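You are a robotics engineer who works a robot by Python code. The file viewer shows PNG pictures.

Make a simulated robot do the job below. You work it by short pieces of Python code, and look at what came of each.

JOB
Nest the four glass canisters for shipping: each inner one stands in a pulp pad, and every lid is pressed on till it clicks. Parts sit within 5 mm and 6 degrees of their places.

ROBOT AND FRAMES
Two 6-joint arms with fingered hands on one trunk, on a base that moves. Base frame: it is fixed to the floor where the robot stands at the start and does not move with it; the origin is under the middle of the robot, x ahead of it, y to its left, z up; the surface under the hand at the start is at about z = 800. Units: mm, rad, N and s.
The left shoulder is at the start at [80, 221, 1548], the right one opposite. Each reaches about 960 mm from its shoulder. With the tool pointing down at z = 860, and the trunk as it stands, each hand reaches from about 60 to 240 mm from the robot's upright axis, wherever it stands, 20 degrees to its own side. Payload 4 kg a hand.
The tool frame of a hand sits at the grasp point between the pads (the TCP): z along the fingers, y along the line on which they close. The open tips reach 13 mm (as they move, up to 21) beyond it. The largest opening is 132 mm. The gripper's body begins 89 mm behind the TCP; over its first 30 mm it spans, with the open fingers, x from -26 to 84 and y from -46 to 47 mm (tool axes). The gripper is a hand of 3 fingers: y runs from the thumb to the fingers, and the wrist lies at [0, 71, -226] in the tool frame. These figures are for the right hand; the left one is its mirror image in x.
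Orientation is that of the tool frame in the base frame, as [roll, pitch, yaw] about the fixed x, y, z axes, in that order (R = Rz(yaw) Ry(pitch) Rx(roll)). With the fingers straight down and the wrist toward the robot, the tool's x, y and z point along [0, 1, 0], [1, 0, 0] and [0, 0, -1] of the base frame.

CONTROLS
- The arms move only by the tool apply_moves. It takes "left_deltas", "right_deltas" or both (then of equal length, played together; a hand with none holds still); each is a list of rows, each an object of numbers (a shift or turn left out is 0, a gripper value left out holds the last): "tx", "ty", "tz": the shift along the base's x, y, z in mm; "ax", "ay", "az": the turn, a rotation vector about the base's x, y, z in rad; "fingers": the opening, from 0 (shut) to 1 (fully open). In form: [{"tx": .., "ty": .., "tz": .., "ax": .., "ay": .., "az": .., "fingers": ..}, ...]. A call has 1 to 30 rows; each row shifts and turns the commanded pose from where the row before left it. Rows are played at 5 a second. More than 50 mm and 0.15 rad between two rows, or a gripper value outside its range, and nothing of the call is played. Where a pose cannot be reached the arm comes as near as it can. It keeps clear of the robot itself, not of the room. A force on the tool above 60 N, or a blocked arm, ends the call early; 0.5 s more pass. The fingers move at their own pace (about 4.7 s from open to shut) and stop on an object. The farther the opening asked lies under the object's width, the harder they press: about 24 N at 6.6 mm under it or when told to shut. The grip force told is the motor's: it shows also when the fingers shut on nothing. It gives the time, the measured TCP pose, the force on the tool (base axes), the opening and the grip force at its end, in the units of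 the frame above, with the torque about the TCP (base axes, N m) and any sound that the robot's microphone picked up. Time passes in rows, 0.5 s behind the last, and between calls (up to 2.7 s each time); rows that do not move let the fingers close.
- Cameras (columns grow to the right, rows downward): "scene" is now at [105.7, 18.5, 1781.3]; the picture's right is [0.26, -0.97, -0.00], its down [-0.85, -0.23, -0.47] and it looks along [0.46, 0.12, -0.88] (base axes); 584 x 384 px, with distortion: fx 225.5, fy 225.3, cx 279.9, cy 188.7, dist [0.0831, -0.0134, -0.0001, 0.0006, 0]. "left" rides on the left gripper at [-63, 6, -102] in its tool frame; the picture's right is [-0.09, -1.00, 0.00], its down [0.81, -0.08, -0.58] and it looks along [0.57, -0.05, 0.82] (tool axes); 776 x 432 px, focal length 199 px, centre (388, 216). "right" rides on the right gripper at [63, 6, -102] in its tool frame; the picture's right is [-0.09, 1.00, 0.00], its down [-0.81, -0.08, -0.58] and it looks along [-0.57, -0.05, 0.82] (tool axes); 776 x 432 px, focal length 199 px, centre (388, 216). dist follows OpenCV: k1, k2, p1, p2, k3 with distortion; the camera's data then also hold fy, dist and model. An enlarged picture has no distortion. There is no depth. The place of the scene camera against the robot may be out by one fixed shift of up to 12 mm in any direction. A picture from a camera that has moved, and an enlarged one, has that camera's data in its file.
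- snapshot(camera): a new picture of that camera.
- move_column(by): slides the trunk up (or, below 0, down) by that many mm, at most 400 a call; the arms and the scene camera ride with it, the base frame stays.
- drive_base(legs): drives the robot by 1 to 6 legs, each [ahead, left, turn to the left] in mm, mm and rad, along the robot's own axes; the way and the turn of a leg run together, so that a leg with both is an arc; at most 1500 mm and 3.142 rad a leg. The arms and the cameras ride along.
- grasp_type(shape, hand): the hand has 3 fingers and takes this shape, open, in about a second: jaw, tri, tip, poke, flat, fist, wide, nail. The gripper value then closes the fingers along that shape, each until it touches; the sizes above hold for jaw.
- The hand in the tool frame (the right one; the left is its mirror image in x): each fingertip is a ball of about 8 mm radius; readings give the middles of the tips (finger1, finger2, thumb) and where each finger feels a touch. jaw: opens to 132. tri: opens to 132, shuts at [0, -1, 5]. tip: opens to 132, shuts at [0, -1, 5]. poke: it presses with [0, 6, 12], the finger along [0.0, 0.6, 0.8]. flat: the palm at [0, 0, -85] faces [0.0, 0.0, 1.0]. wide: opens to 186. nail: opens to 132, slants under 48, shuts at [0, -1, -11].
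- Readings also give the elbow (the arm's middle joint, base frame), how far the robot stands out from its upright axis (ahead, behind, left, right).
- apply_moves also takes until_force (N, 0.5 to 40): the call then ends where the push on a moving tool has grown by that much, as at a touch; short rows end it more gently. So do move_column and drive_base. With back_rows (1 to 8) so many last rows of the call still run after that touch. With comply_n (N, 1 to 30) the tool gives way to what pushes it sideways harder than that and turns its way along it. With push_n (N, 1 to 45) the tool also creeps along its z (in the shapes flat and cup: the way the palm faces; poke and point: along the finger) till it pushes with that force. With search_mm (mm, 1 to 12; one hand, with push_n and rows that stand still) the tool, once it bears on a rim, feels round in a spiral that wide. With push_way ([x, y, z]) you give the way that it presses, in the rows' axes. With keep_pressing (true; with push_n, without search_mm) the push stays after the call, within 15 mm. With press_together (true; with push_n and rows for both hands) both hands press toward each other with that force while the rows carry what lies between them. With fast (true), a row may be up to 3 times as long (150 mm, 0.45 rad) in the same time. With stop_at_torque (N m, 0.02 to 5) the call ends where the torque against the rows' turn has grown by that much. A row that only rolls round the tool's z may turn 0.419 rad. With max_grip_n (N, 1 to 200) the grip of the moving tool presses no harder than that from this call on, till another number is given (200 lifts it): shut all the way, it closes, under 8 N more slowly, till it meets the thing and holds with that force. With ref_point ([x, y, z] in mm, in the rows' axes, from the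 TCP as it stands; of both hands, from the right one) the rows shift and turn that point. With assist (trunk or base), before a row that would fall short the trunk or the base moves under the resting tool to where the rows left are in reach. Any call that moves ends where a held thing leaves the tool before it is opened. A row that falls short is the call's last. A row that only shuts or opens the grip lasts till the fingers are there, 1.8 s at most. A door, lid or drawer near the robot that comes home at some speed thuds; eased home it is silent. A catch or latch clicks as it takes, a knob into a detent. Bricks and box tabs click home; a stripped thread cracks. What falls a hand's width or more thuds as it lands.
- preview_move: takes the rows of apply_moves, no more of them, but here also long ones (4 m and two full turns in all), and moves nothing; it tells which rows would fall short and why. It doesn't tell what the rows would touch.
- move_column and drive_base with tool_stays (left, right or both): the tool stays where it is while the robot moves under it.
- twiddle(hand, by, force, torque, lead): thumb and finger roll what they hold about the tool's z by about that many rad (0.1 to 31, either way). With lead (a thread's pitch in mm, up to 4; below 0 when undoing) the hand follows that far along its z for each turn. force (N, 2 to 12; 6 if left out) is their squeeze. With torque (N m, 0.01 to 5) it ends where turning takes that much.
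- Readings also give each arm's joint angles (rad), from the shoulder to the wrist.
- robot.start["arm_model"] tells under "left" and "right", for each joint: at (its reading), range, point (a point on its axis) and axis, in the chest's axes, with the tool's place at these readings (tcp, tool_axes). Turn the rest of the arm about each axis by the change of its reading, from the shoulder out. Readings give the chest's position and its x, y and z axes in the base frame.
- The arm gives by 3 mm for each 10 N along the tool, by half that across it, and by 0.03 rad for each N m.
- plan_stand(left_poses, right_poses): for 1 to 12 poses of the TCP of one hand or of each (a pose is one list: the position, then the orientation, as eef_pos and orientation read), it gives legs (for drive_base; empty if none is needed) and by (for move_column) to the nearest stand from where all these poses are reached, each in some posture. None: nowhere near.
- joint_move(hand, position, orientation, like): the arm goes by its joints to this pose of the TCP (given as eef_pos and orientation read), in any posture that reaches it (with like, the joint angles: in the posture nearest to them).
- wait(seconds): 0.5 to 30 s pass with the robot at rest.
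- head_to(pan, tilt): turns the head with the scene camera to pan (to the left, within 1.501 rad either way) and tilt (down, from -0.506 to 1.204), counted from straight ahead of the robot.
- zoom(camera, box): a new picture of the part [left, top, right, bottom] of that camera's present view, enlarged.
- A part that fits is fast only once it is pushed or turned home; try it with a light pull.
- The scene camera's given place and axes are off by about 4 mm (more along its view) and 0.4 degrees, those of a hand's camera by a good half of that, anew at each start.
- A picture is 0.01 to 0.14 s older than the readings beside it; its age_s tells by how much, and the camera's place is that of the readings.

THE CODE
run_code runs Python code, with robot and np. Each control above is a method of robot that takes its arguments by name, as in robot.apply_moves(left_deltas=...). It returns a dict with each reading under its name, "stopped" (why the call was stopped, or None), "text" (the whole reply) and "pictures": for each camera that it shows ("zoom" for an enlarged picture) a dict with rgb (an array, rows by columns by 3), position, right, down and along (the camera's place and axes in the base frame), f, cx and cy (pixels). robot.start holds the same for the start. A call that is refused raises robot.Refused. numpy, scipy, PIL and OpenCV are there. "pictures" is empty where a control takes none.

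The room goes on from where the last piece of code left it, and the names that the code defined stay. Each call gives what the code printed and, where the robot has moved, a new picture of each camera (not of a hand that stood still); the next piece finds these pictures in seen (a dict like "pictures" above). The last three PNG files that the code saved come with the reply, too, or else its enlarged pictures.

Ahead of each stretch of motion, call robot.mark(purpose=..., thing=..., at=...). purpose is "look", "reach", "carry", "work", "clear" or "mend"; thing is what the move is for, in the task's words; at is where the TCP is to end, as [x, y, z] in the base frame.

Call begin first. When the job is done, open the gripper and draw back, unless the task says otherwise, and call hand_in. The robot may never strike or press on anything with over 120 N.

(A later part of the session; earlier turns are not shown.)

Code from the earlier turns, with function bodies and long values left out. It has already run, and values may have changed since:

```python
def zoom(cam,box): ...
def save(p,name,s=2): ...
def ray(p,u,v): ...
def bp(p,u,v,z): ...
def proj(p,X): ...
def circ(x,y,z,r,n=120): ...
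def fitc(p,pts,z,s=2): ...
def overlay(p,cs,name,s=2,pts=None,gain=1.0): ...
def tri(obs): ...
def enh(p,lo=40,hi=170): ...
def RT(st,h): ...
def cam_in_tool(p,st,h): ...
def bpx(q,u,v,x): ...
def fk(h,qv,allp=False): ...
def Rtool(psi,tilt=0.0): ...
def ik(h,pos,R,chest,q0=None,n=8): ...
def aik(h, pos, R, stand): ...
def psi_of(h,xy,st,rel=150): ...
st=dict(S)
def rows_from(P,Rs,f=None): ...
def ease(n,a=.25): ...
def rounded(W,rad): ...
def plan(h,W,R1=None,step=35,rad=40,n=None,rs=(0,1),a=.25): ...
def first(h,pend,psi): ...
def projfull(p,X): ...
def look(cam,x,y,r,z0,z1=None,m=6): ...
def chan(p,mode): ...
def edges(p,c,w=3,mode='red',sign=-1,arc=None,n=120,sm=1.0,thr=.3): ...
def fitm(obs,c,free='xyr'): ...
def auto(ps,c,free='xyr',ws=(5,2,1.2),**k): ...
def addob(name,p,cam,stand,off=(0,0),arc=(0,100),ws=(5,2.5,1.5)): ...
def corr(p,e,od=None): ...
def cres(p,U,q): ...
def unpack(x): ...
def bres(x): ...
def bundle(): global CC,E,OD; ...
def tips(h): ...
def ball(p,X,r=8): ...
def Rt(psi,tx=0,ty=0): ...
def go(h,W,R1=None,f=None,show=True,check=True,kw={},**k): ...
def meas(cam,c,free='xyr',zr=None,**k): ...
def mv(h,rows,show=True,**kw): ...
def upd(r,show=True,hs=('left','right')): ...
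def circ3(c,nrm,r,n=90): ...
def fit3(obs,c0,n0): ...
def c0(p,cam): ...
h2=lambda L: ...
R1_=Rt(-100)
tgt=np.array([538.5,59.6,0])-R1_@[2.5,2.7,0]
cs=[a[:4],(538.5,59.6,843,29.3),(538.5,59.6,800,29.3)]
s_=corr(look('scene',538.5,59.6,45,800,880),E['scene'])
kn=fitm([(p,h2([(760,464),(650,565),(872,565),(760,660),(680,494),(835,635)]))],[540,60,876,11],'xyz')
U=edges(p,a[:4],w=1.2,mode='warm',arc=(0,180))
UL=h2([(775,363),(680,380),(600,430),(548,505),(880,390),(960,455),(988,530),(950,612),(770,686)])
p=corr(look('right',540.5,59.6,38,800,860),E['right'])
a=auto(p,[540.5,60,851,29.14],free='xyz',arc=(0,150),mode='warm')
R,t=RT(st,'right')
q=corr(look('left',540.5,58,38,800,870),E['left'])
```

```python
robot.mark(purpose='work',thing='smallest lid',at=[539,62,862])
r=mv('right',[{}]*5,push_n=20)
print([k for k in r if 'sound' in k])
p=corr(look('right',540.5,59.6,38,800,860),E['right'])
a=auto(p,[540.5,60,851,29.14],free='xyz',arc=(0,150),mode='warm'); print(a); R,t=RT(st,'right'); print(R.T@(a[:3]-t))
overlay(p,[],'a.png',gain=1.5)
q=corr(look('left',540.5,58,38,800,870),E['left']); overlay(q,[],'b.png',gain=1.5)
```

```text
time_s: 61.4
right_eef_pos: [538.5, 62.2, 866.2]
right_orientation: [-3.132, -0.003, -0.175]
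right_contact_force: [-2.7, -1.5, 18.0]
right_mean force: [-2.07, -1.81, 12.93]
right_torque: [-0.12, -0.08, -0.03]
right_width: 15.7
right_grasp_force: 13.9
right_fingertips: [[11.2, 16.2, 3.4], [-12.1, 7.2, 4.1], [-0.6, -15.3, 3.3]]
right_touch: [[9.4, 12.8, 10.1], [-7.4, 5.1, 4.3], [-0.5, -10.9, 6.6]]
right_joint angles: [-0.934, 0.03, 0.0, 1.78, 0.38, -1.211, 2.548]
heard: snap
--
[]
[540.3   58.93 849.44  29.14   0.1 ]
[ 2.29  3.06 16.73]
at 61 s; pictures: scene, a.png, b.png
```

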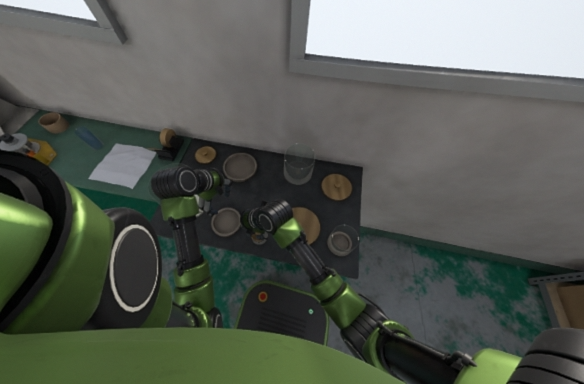

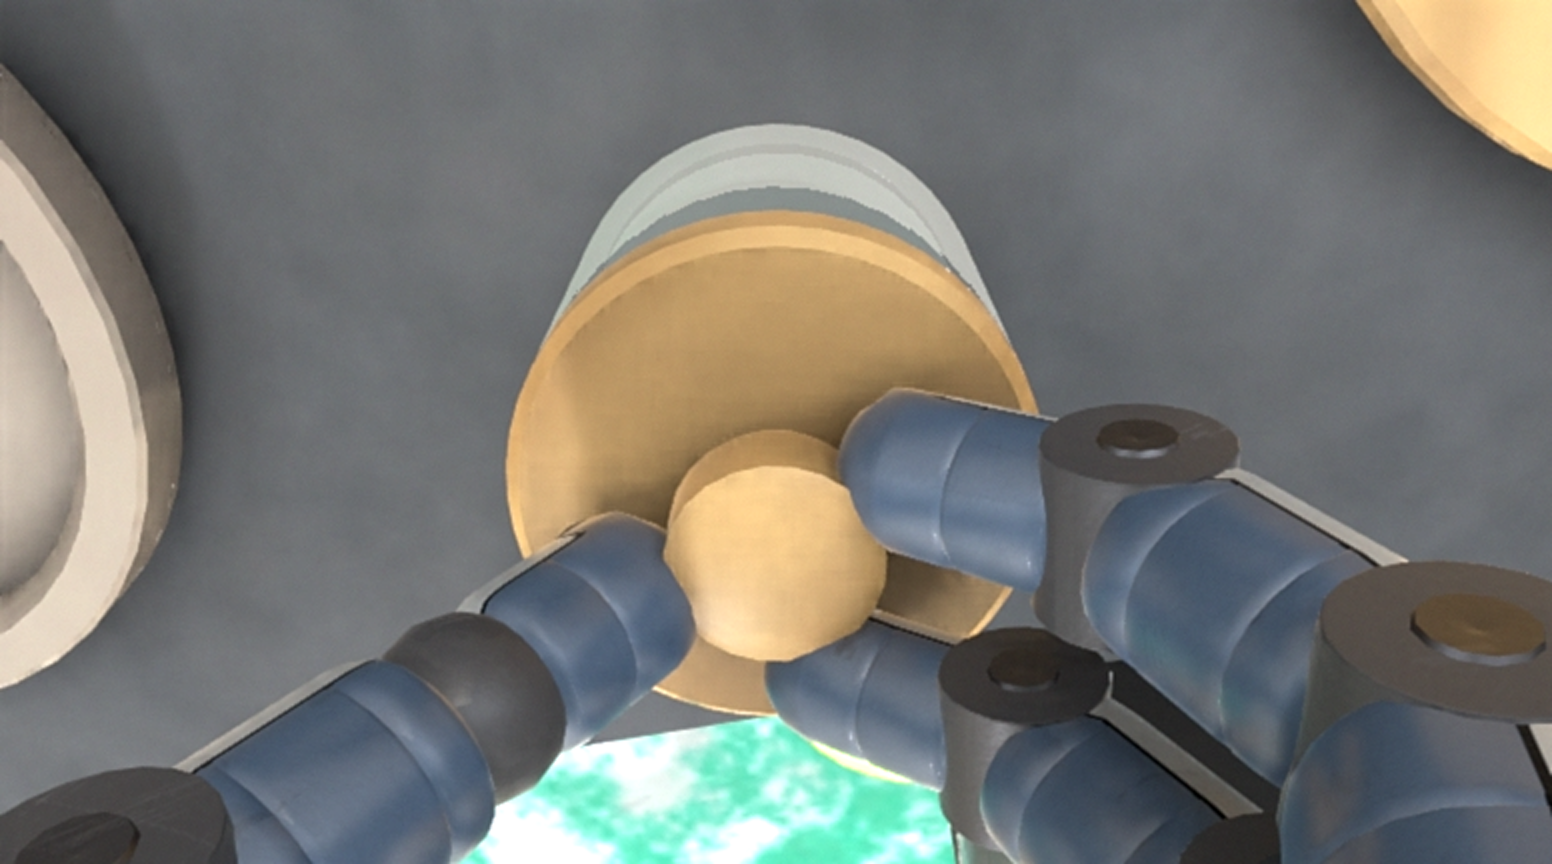

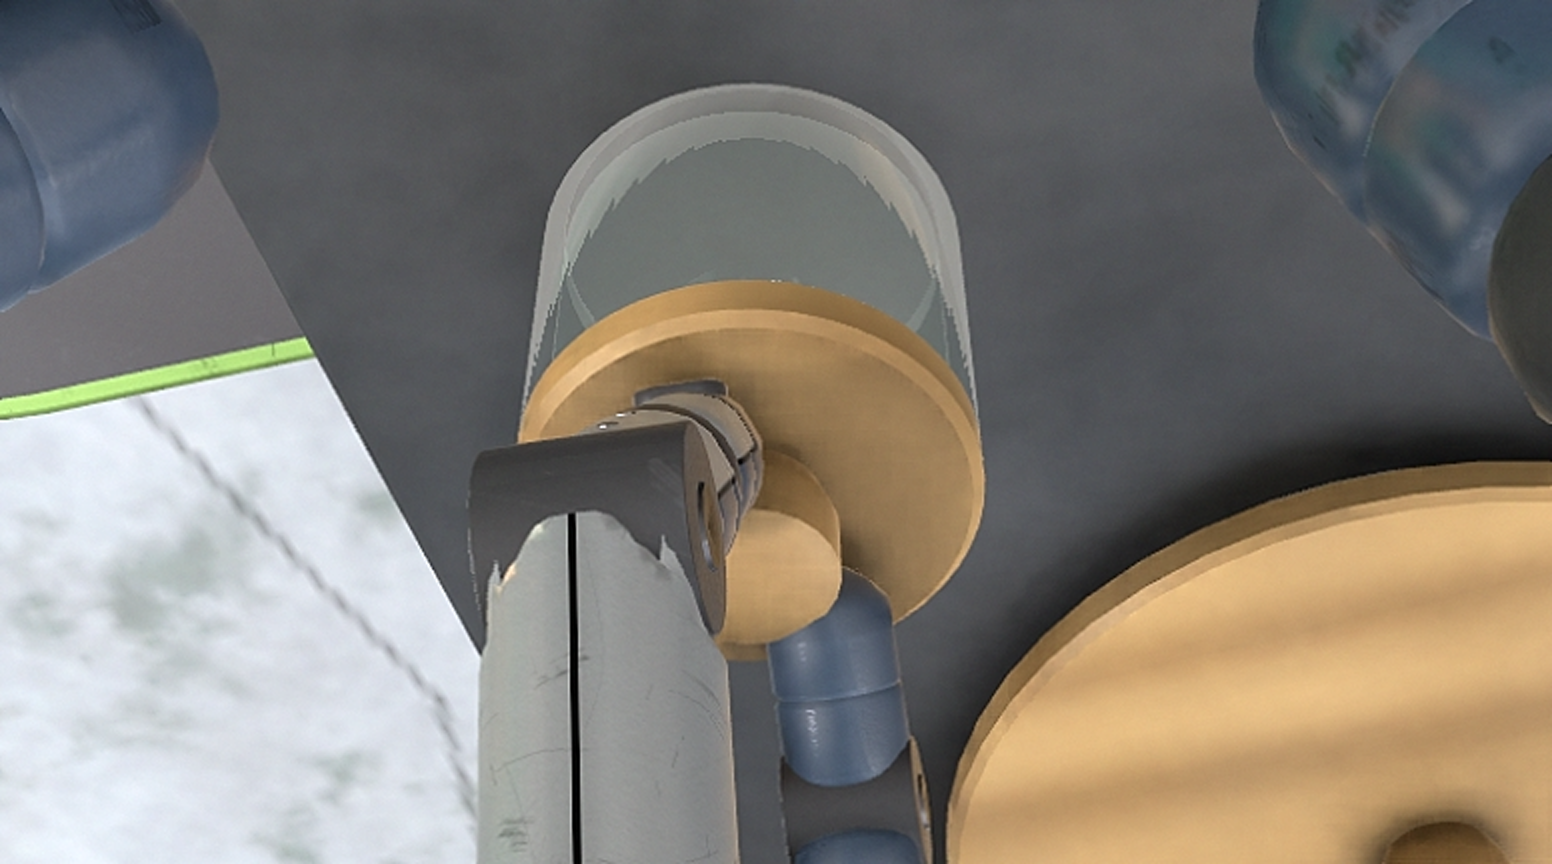

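```python
robot.mark(purpose='carry',thing='smallest canister',at=[565,-238,875])
r=mv('right',[dict(tz=3),dict(tz=5),dict(tz=5),dict(tz=3)])
q=corr(look('left',540.5,58,38,800,880),E['left']); overlay(q,[(541.3,57,800,29.3)],'b.png',gain=1.5)
```

```text
time_s: 62.8
right_eef_pos: [539.2, 63.0, 873.7]
right_orientation: [-3.138, 0.004, -0.173]
right_contact_force: [0.3, -0.4, -0.4]
right_torque: [-0.01, 0.02, 0.05]
right_width: 14.9
right_grasp_force: 9.8
right_fingertips: [[12.4, 17.6, 5.3], [-12.1, 7.2, 4.1], [-0.6, -15.3, 3.3]]
right_touch: [[8.5, 11.9, 5.4], [-5.6, 5.3, 4.0], [0.3, -9.7, 4.5]]
right_joint angles: [-0.932, 0.031, 0.0, 1.799, 0.379, -1.237, 2.557]
--
at 63 s; pictures: scene, right, b.png
```

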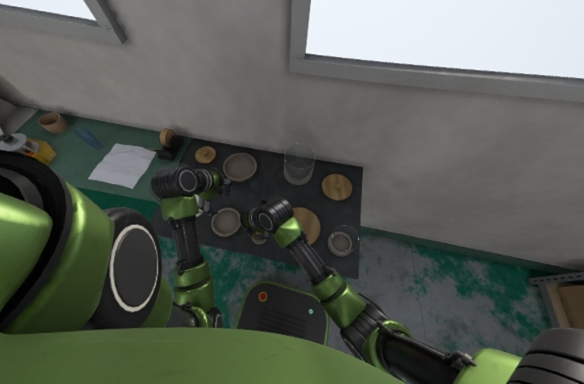

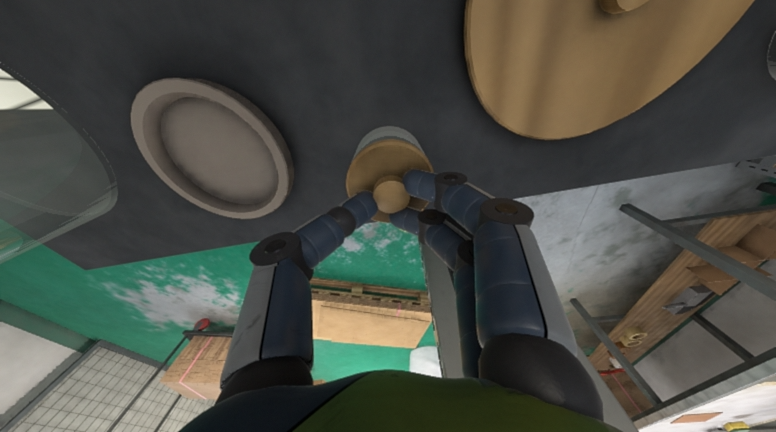

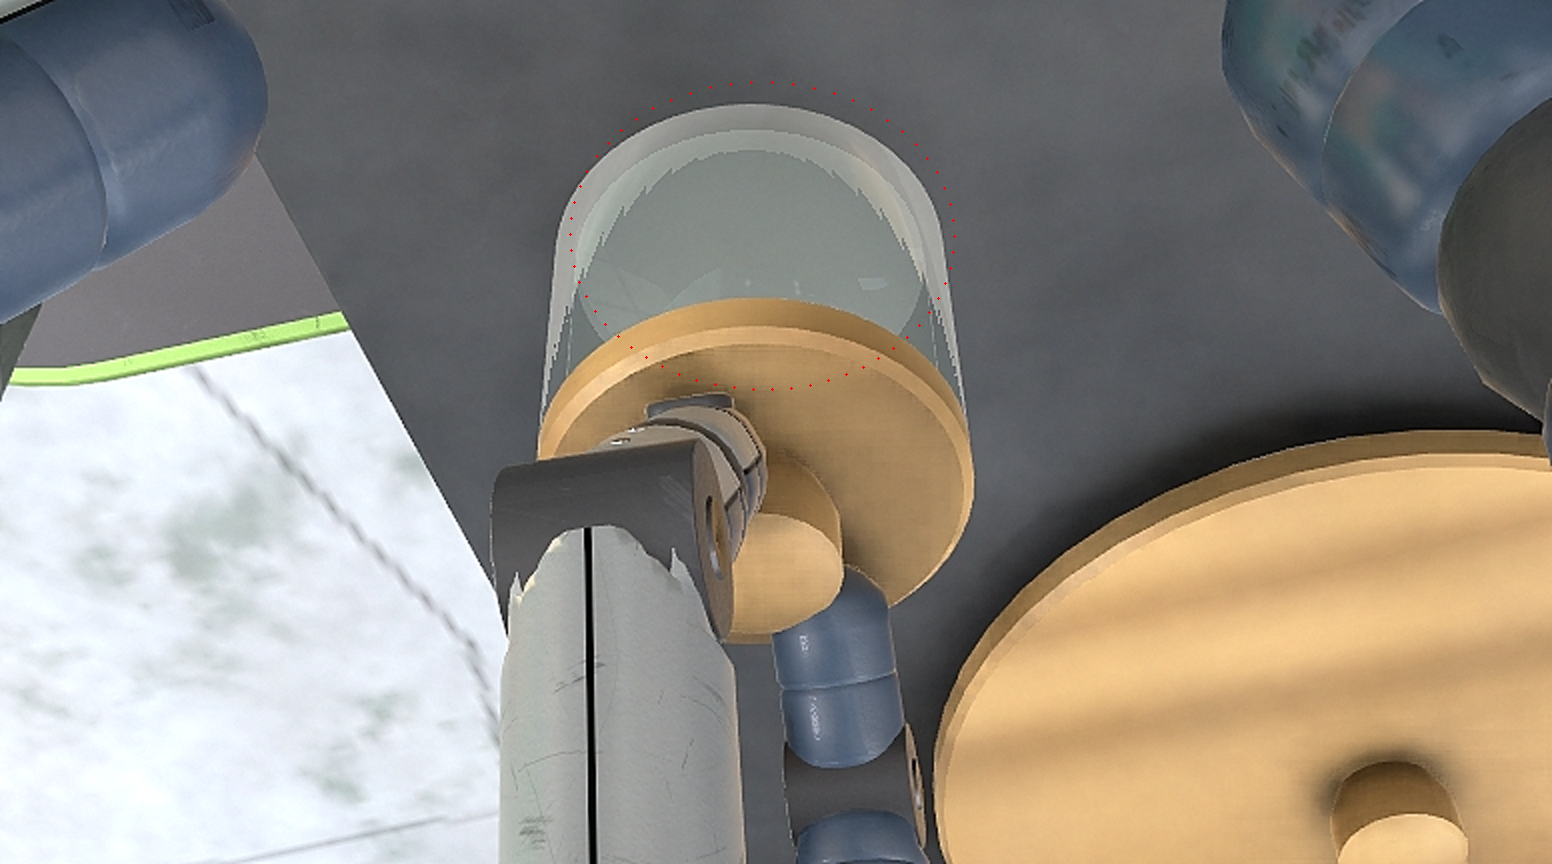

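```python
R1_=Rt(-135); tgt=np.array([564.7,-241.5,0])-R1_@[2.5,3.5,0]
r=go('right',[[539,63,978],[tgt[0],tgt[1],978],[tgt[0],tgt[1],900]],R1_,rad=[90,20],rs=(.1,.8),step=26,kw=dict(max_grip_n=18))
p=corr(look('right',564.7,-242,48,800,890),E['right'])
a=auto(p,[564.7,-242,884,29.14],free='xyz',arc=(0,150),mode='warm'); print(a); R,t=RT(st,'right'); print(R.T@(a[:3]-t))
b=auto(p,[a[0],a[1],a[2]-50,29.3],free='xy',arc=(115,180),ws=(3,2,1.2),sign=0); print(b)
c=auto(p,[564.5,-242.5,800,46.2],free='xy',arc=(125,180),ws=(3,2,1.2)); print(c)
cs=[a[:4],b[:4],c[:4],(c[0],c[1],884.5,46.2)]
overlay(p,cs,'a.png',gain=1.5)
q=corr(look('left',564,-243,55,800,900),E['left']); overlay(q,[],'b.png',gain=1.5)
s_=corr(look('scene',563,-245,50,800,890),E['scene']); overlay(s_,[],'c.png',gain=1.5)
```

```text
time_s: 67.8
right_eef_pos: [563.8, -239.2, 899.2]
right_orientation: [3.138, -0.006, -0.785]
right_contact_force: [0.3, 0.0, -0.1]
right_torque: [-0.02, -0.01, 0.0]
right_width: 12.6
right_grasp_force: 18.2
right_fingertips: [[12.4, 17.6, 5.3], [-11.3, 2.9, 2.6], [-0.3, -14.2, 2.6]]
right_touch: [[9.3, 13.1, 4.6], [-5.1, 3.3, 2.0], [1.0, -8.0, 3.0]]
right_joint angles: [-0.14, -0.328, 0.0, 2.222, 0.461, -1.367, 2.416]
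--
[ 565.95 -242.69  883.34   29.14    0.17]
[ 3.89  0.89 15.89]
[ 566.91 -240.66  833.34   29.3     0.  ]
[ 565.24 -242.47  800.     46.2     0.01]
at 68 s; pictures: scene, right, a.png, b.png, c.png
```

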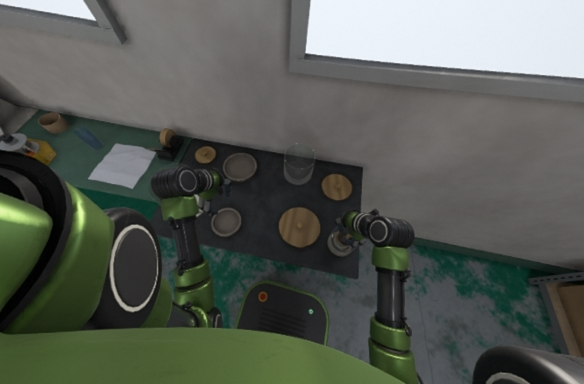

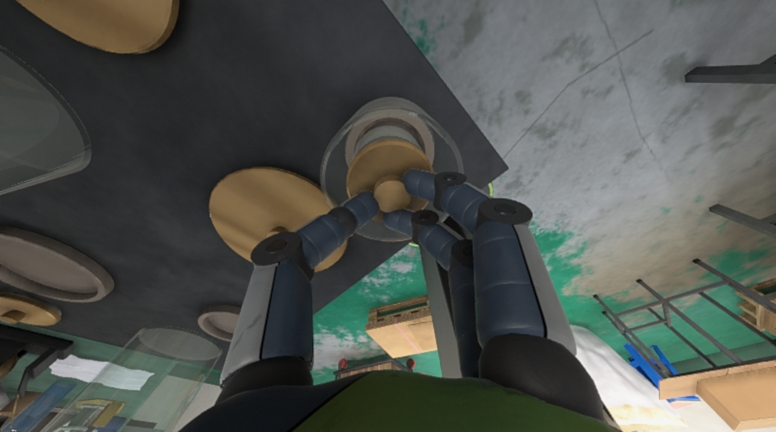

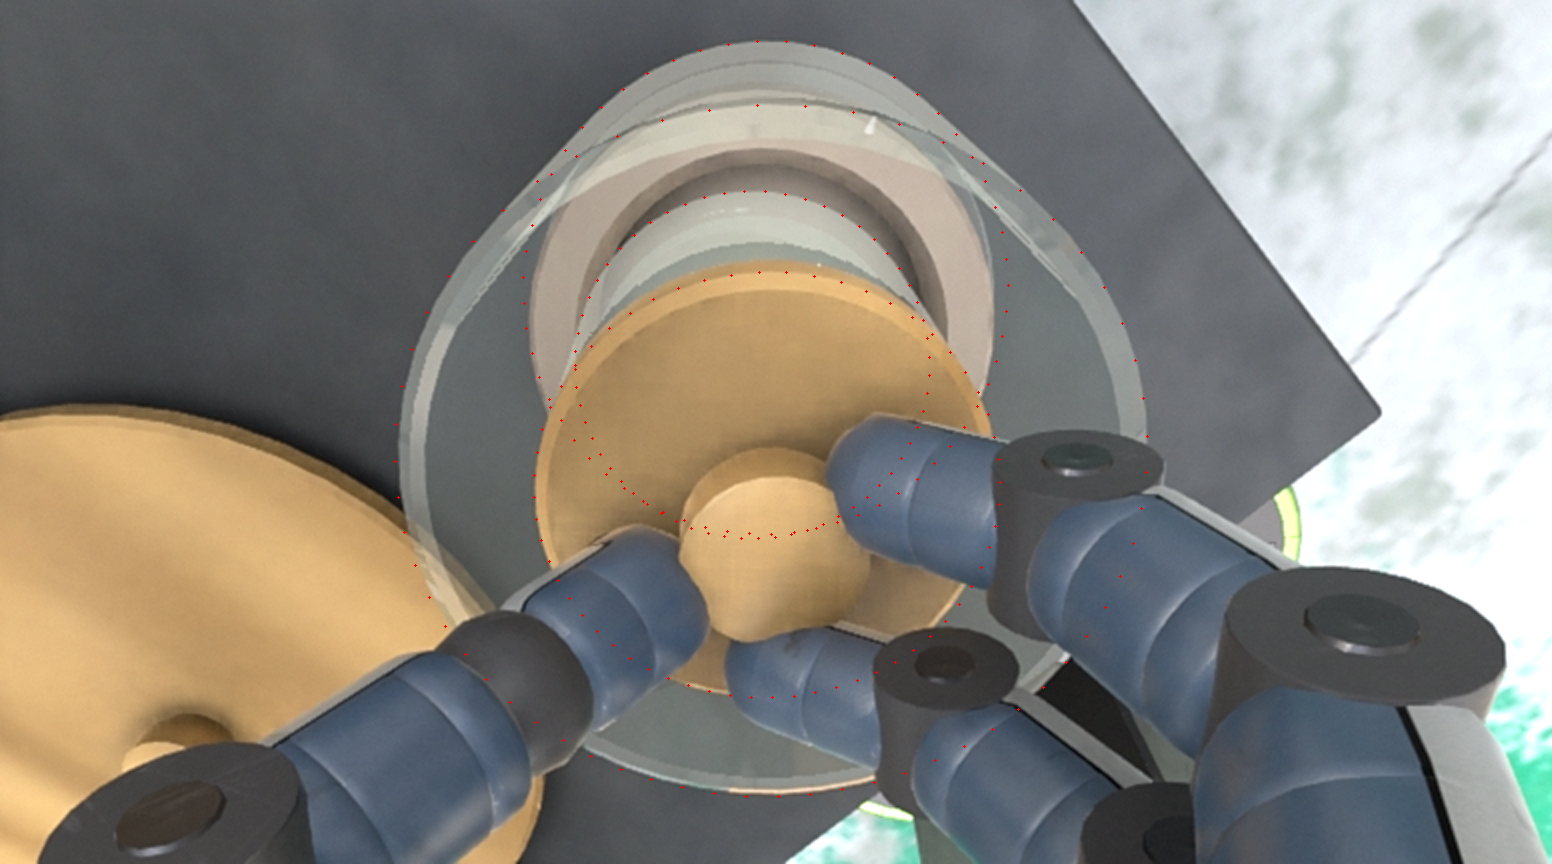

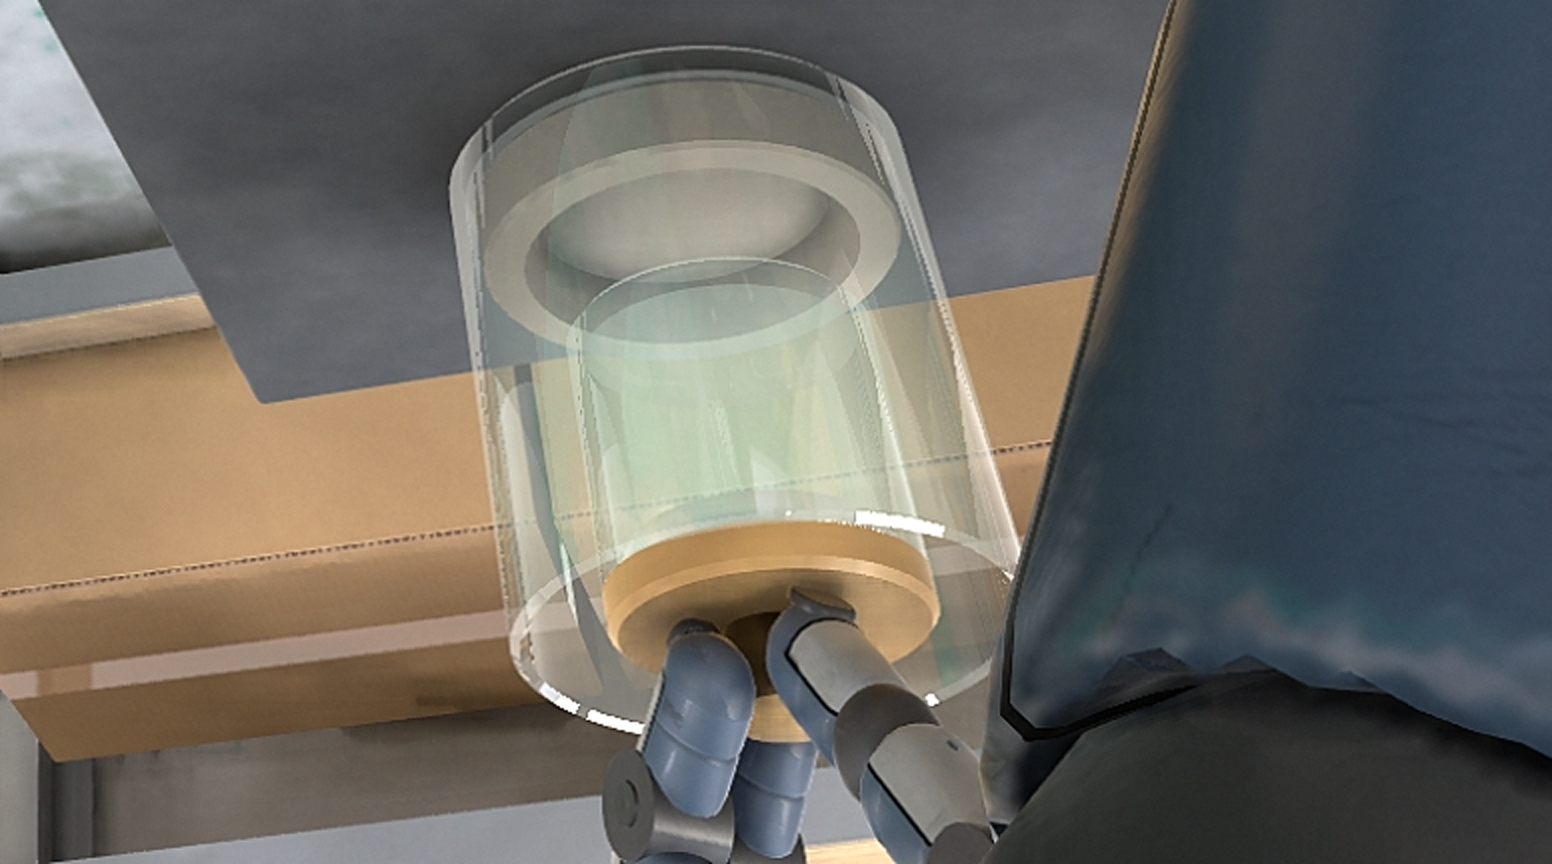

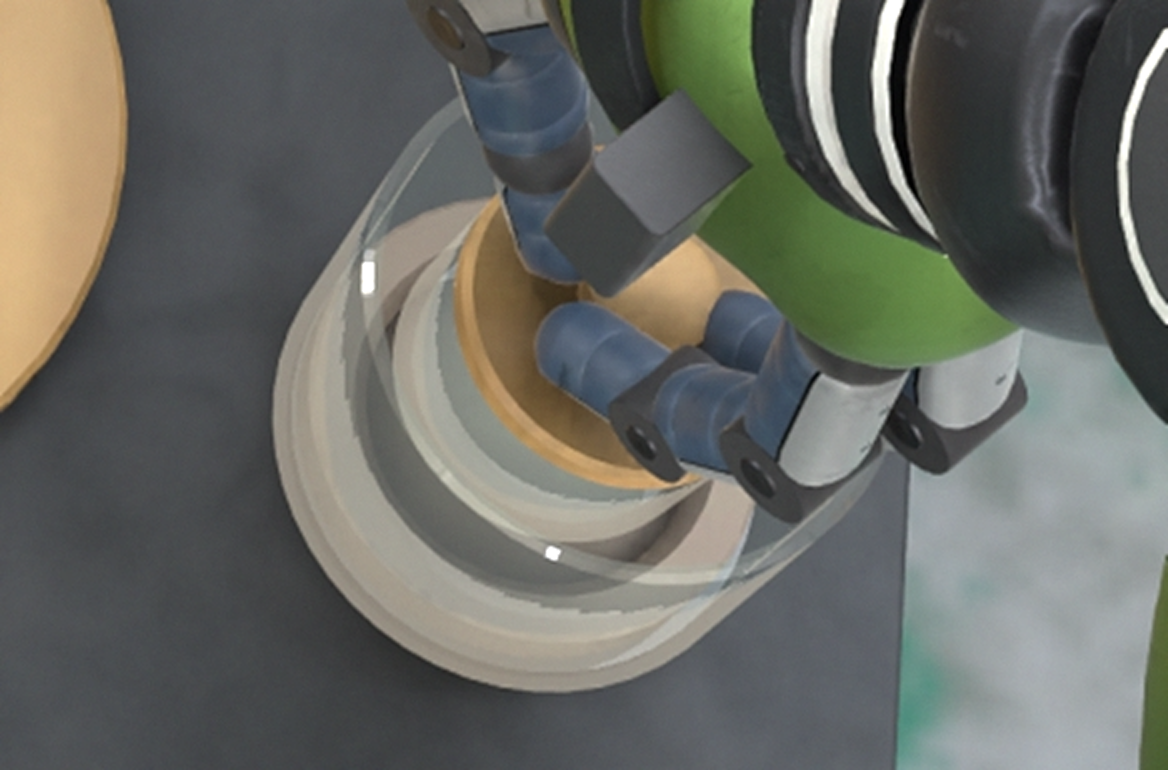

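```python
R,t=RT(st,'right'); rv=R@np.radians([-2.4,0,0])/3
rows=[dict(tx=.12,ty=.55,tz=-4,ax=rv[0],ay=rv[1],az=rv[2])]*3+[dict(tz=-3)]*2+[dict(tz=-2)]*5
r=mv('right',rows,until_force=5)
p=corr(look('right',564.7,-242,48,800,890),E['right'])
a=auto(p,[565.5,-241.5,859,29.14],free='xyz',arc=(0,150),mode='warm'); print(a); R,t=RT(st,'right'); print(R.T@(a[:3]-t))
overlay(p,[a[:4]],'a.png',gain=1.5)
q=corr(look('left',564,-243,55,800,900),E['left']); overlay(q,[],'b.png',gain=1.5)
```

```text
time_s: 70.6
right_eef_pos: [564.2, -235.9, 875.7]
right_orientation: [3.098, 0.001, -0.786]
right_contact_force: [0.1, 0.2, -0.3]
right_torque: [0.01, 0.01, -0.01]
right_width: 12.3
right_grasp_force: 18.5
right_fingertips: [[12.4, 17.6, 5.3], [-12.1, 2.5, 4.2], [-0.3, -14.2, 2.6]]
right_touch: [[9.0, 13.4, 4.9], [-6.8, 4.3, 3.6], [1.5, -8.1, 2.7]]
right_joint angles: [-0.168, -0.319, 0.0, 2.152, 0.429, -1.332, 2.424]
stopped in row 10 (right hand): the force on the tool changed by as much as was asked; the commanded pose now lies on the row's line, as far along as the tool got
--
[ 564.46 -241.21  858.65   29.14    0.1 ]
[ 3.96  2.82 17.19]
at 71 s; pictures: scene, right, a.png, b.png
```

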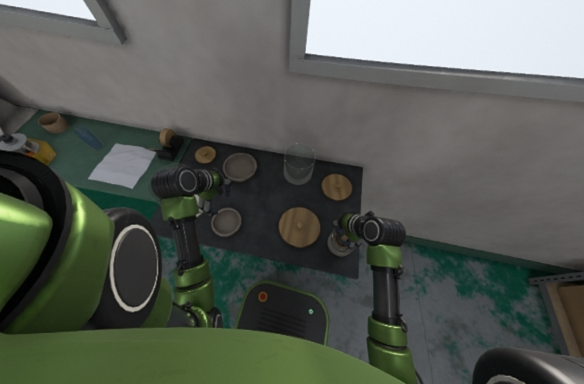

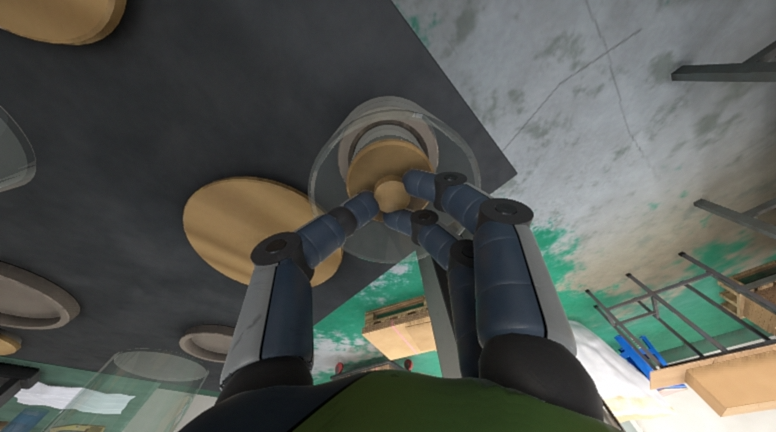

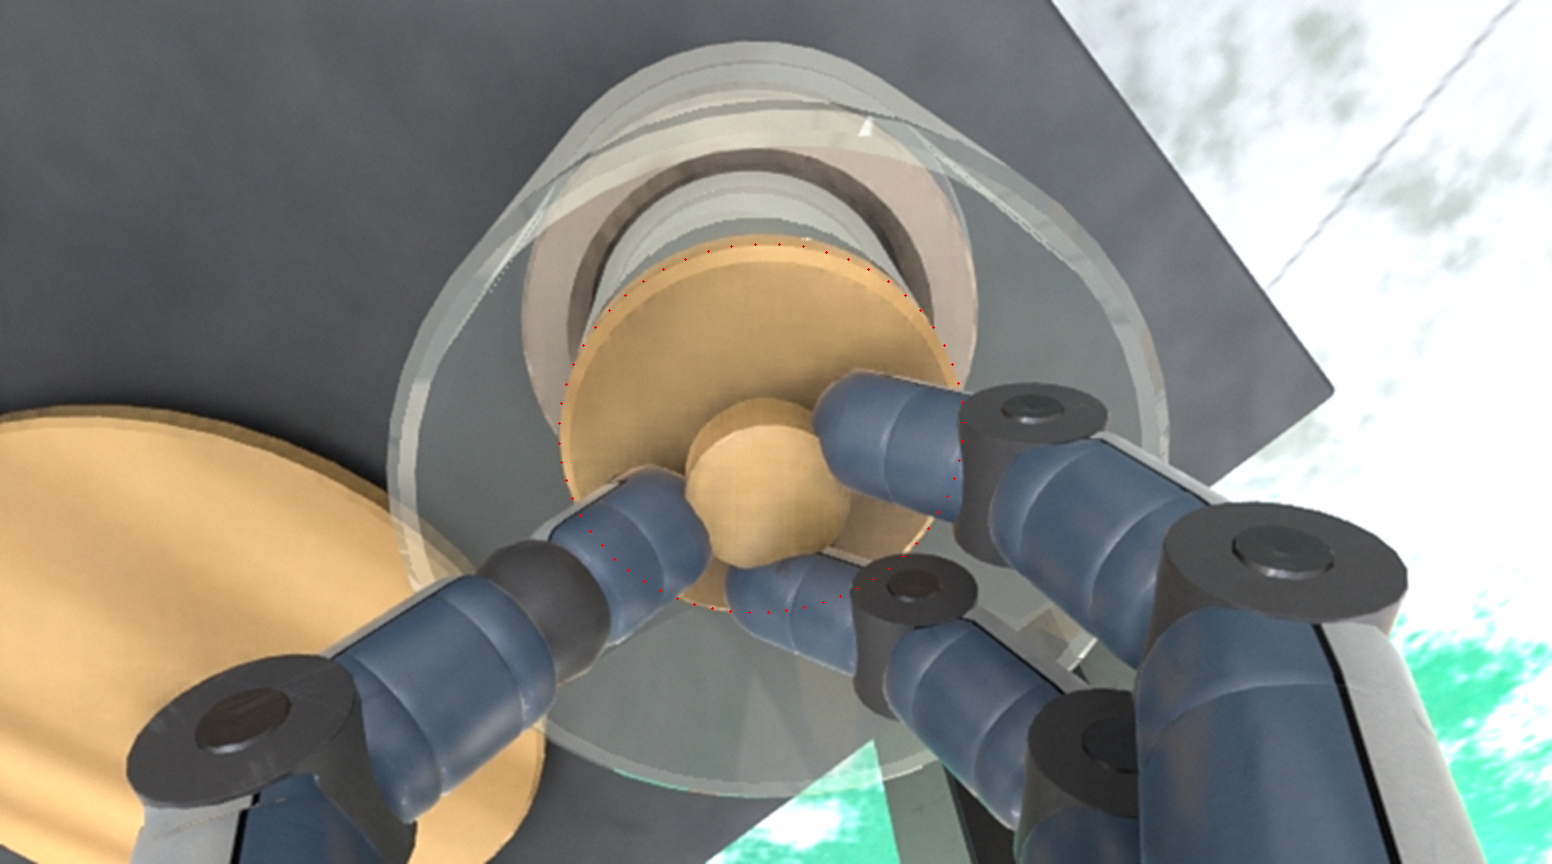

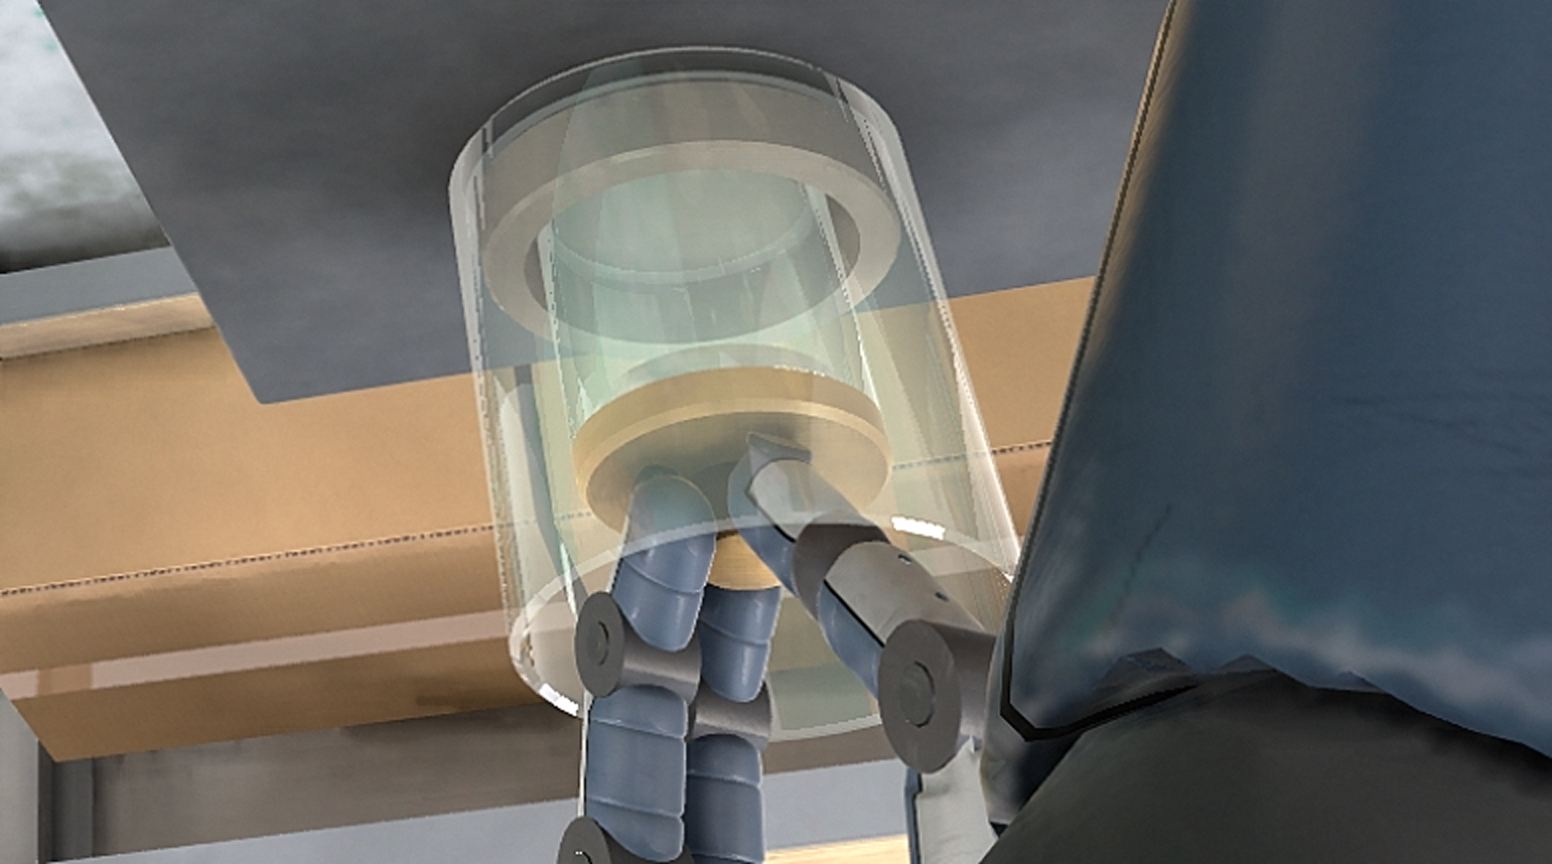

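```python
robot.mark(purpose='work',thing='smallest canister',at=[564,-236,874])
q0=q
r=mv('right',[{}]*6,push_n=22)
q1=corr(look('left',564,-243,55,800,900),E['left'])
r=mv('right',[dict(tz=4),dict(tz=5),dict(tz=3)])
q=corr(look('left',564,-243,55,800,900),E['left']); overlay(q1,[],'a.png',gain=1.5); overlay(q,[],'b.png',gain=1.5)
```

```text
time_s: 72.0
right_eef_pos: [564.5, -236.4, 874.7]
right_orientation: [3.104, -0.009, -0.785]
right_contact_force: [0.1, 0.4, 19.9]
right_mean force: [0.13, 0.76, 15.62]
right_torque: [-0.09, -0.07, 0.01]
right_width: 14.6
right_grasp_force: 18.3
right_fingertips: [[11.5, 18.0, 4.8], [-11.9, 1.6, 3.3], [0.7, -14.4, 1.9]]
right_touch: [[8.2, 14.9, 8.0], [-6.1, 3.2, 2.4], [-1.2, -10.0, 6.5]]
right_joint angles: [-0.168, -0.319, 0.0, 2.147, 0.428, -1.318, 2.416]
--
time_s: 73.2
right_eef_pos: [563.1, -238.1, 877.5]
right_orientation: [3.1, -0.001, -0.787]
right_contact_force: [0.0, 0.7, -0.2]
right_torque: [0.01, -0.03, 0.01]
right_width: 13.2
right_grasp_force: 17.9
right_fingertips: [[11.7, 17.8, 4.4], [-11.7, 1.7, 2.2], [0.7, -14.4, 1.9]]
right_touch: [[8.9, 13.3, 4.5], [-6.1, 2.6, 1.7], [0.0, -7.9, 3.6]]
right_joint angles: [-0.164, -0.319, 0.0, 2.159, 0.428, -1.337, 2.421]
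--
at 73 s; pictures: scene, a.png, b.png
```

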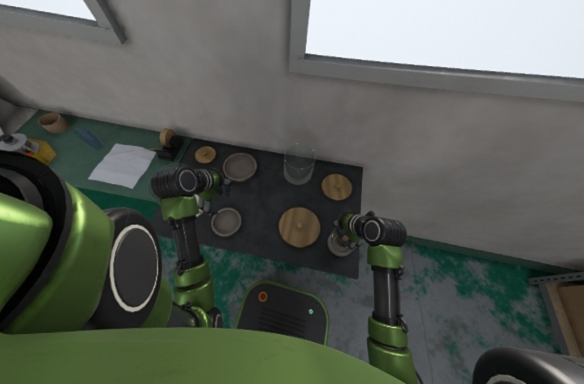

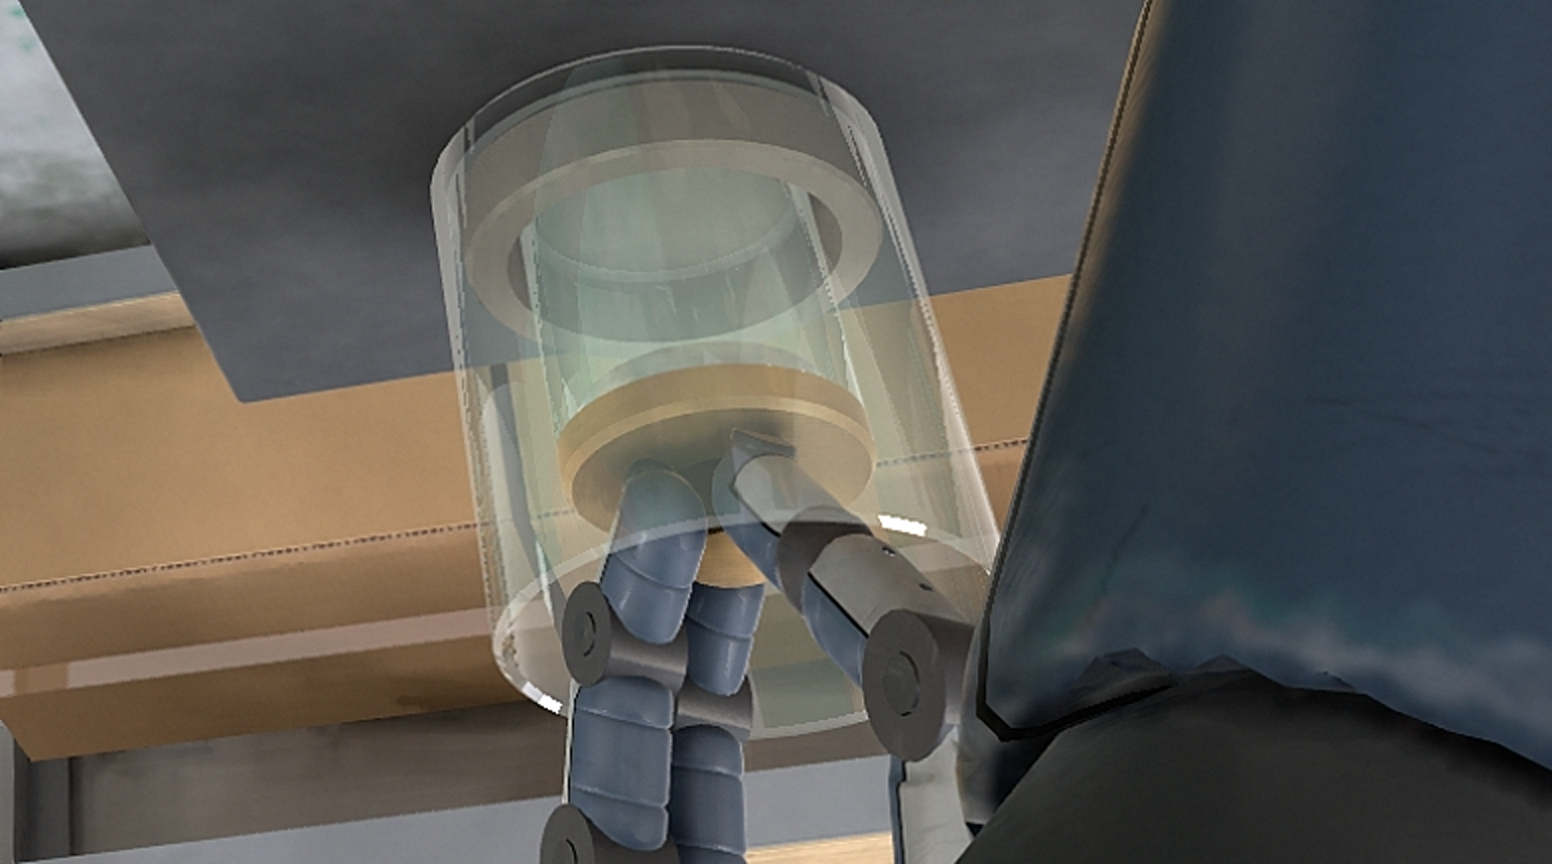

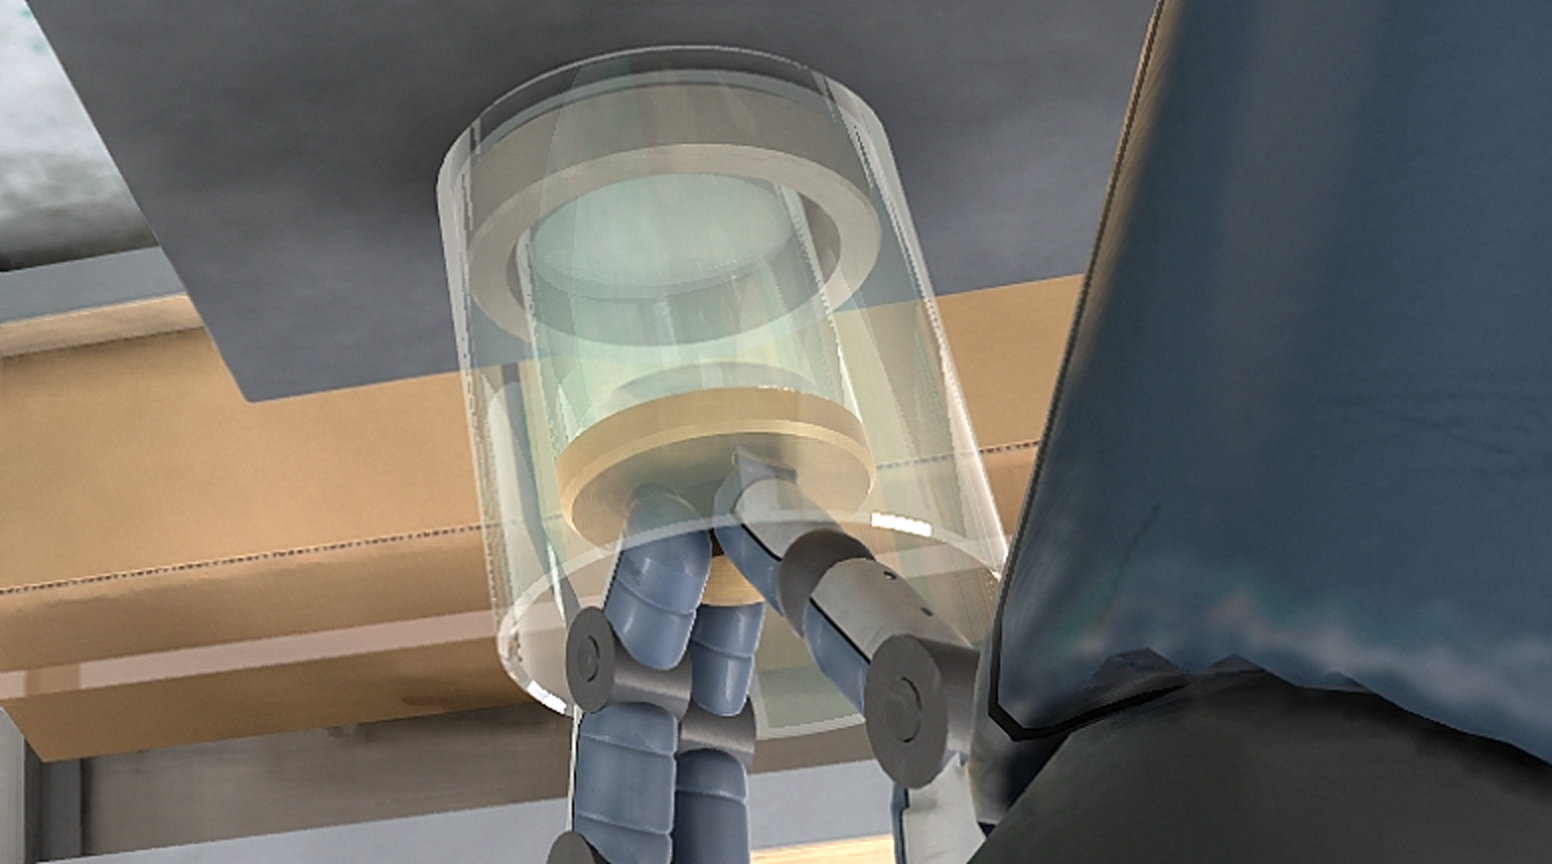

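```python
robot.mark(purpose='carry',thing='smallest canister',at=[563.5,-237.5,875])
r=mv('right',[dict(tx=.4,ty=.4,tz=-1.5),dict(tz=-1.3)],show=False)
robot.mark(purpose='clear',thing='smallest canister',at=[563,-238,900])
r=mv('right',[dict(fingers=24/132),{}])
p=corr(look('right',564.7,-242,48,800,890),E['right']); overlay(p,[],'a.png',gain=1.5)
```

```text
time_s: 75.6
right_eef_pos: [563.8, -237.9, 875.1]
right_orientation: [3.101, -0.002, -0.784]
right_contact_force: [-0.4, -0.9, 1.9]
right_mean force: [-0.57, 0.49, 2.44]
right_torque: [0.06, -0.03, 0.01]
right_width: 23.1
right_grasp_force: 0.0
right_fingertips: [[12.0, 21.1, 5.6], [-11.9, 8.1, 2.4], [0.1, -17.6, 2.2]]
right_touch: [[13.1, 44.7, -8.6], -, [-1.8, -39.4, -10.8]]
right_joint angles: [-0.166, -0.321, 0.0, 2.152, 0.429, -1.328, 2.419]
--
at 76 s; pictures: scene, right, a.png
```

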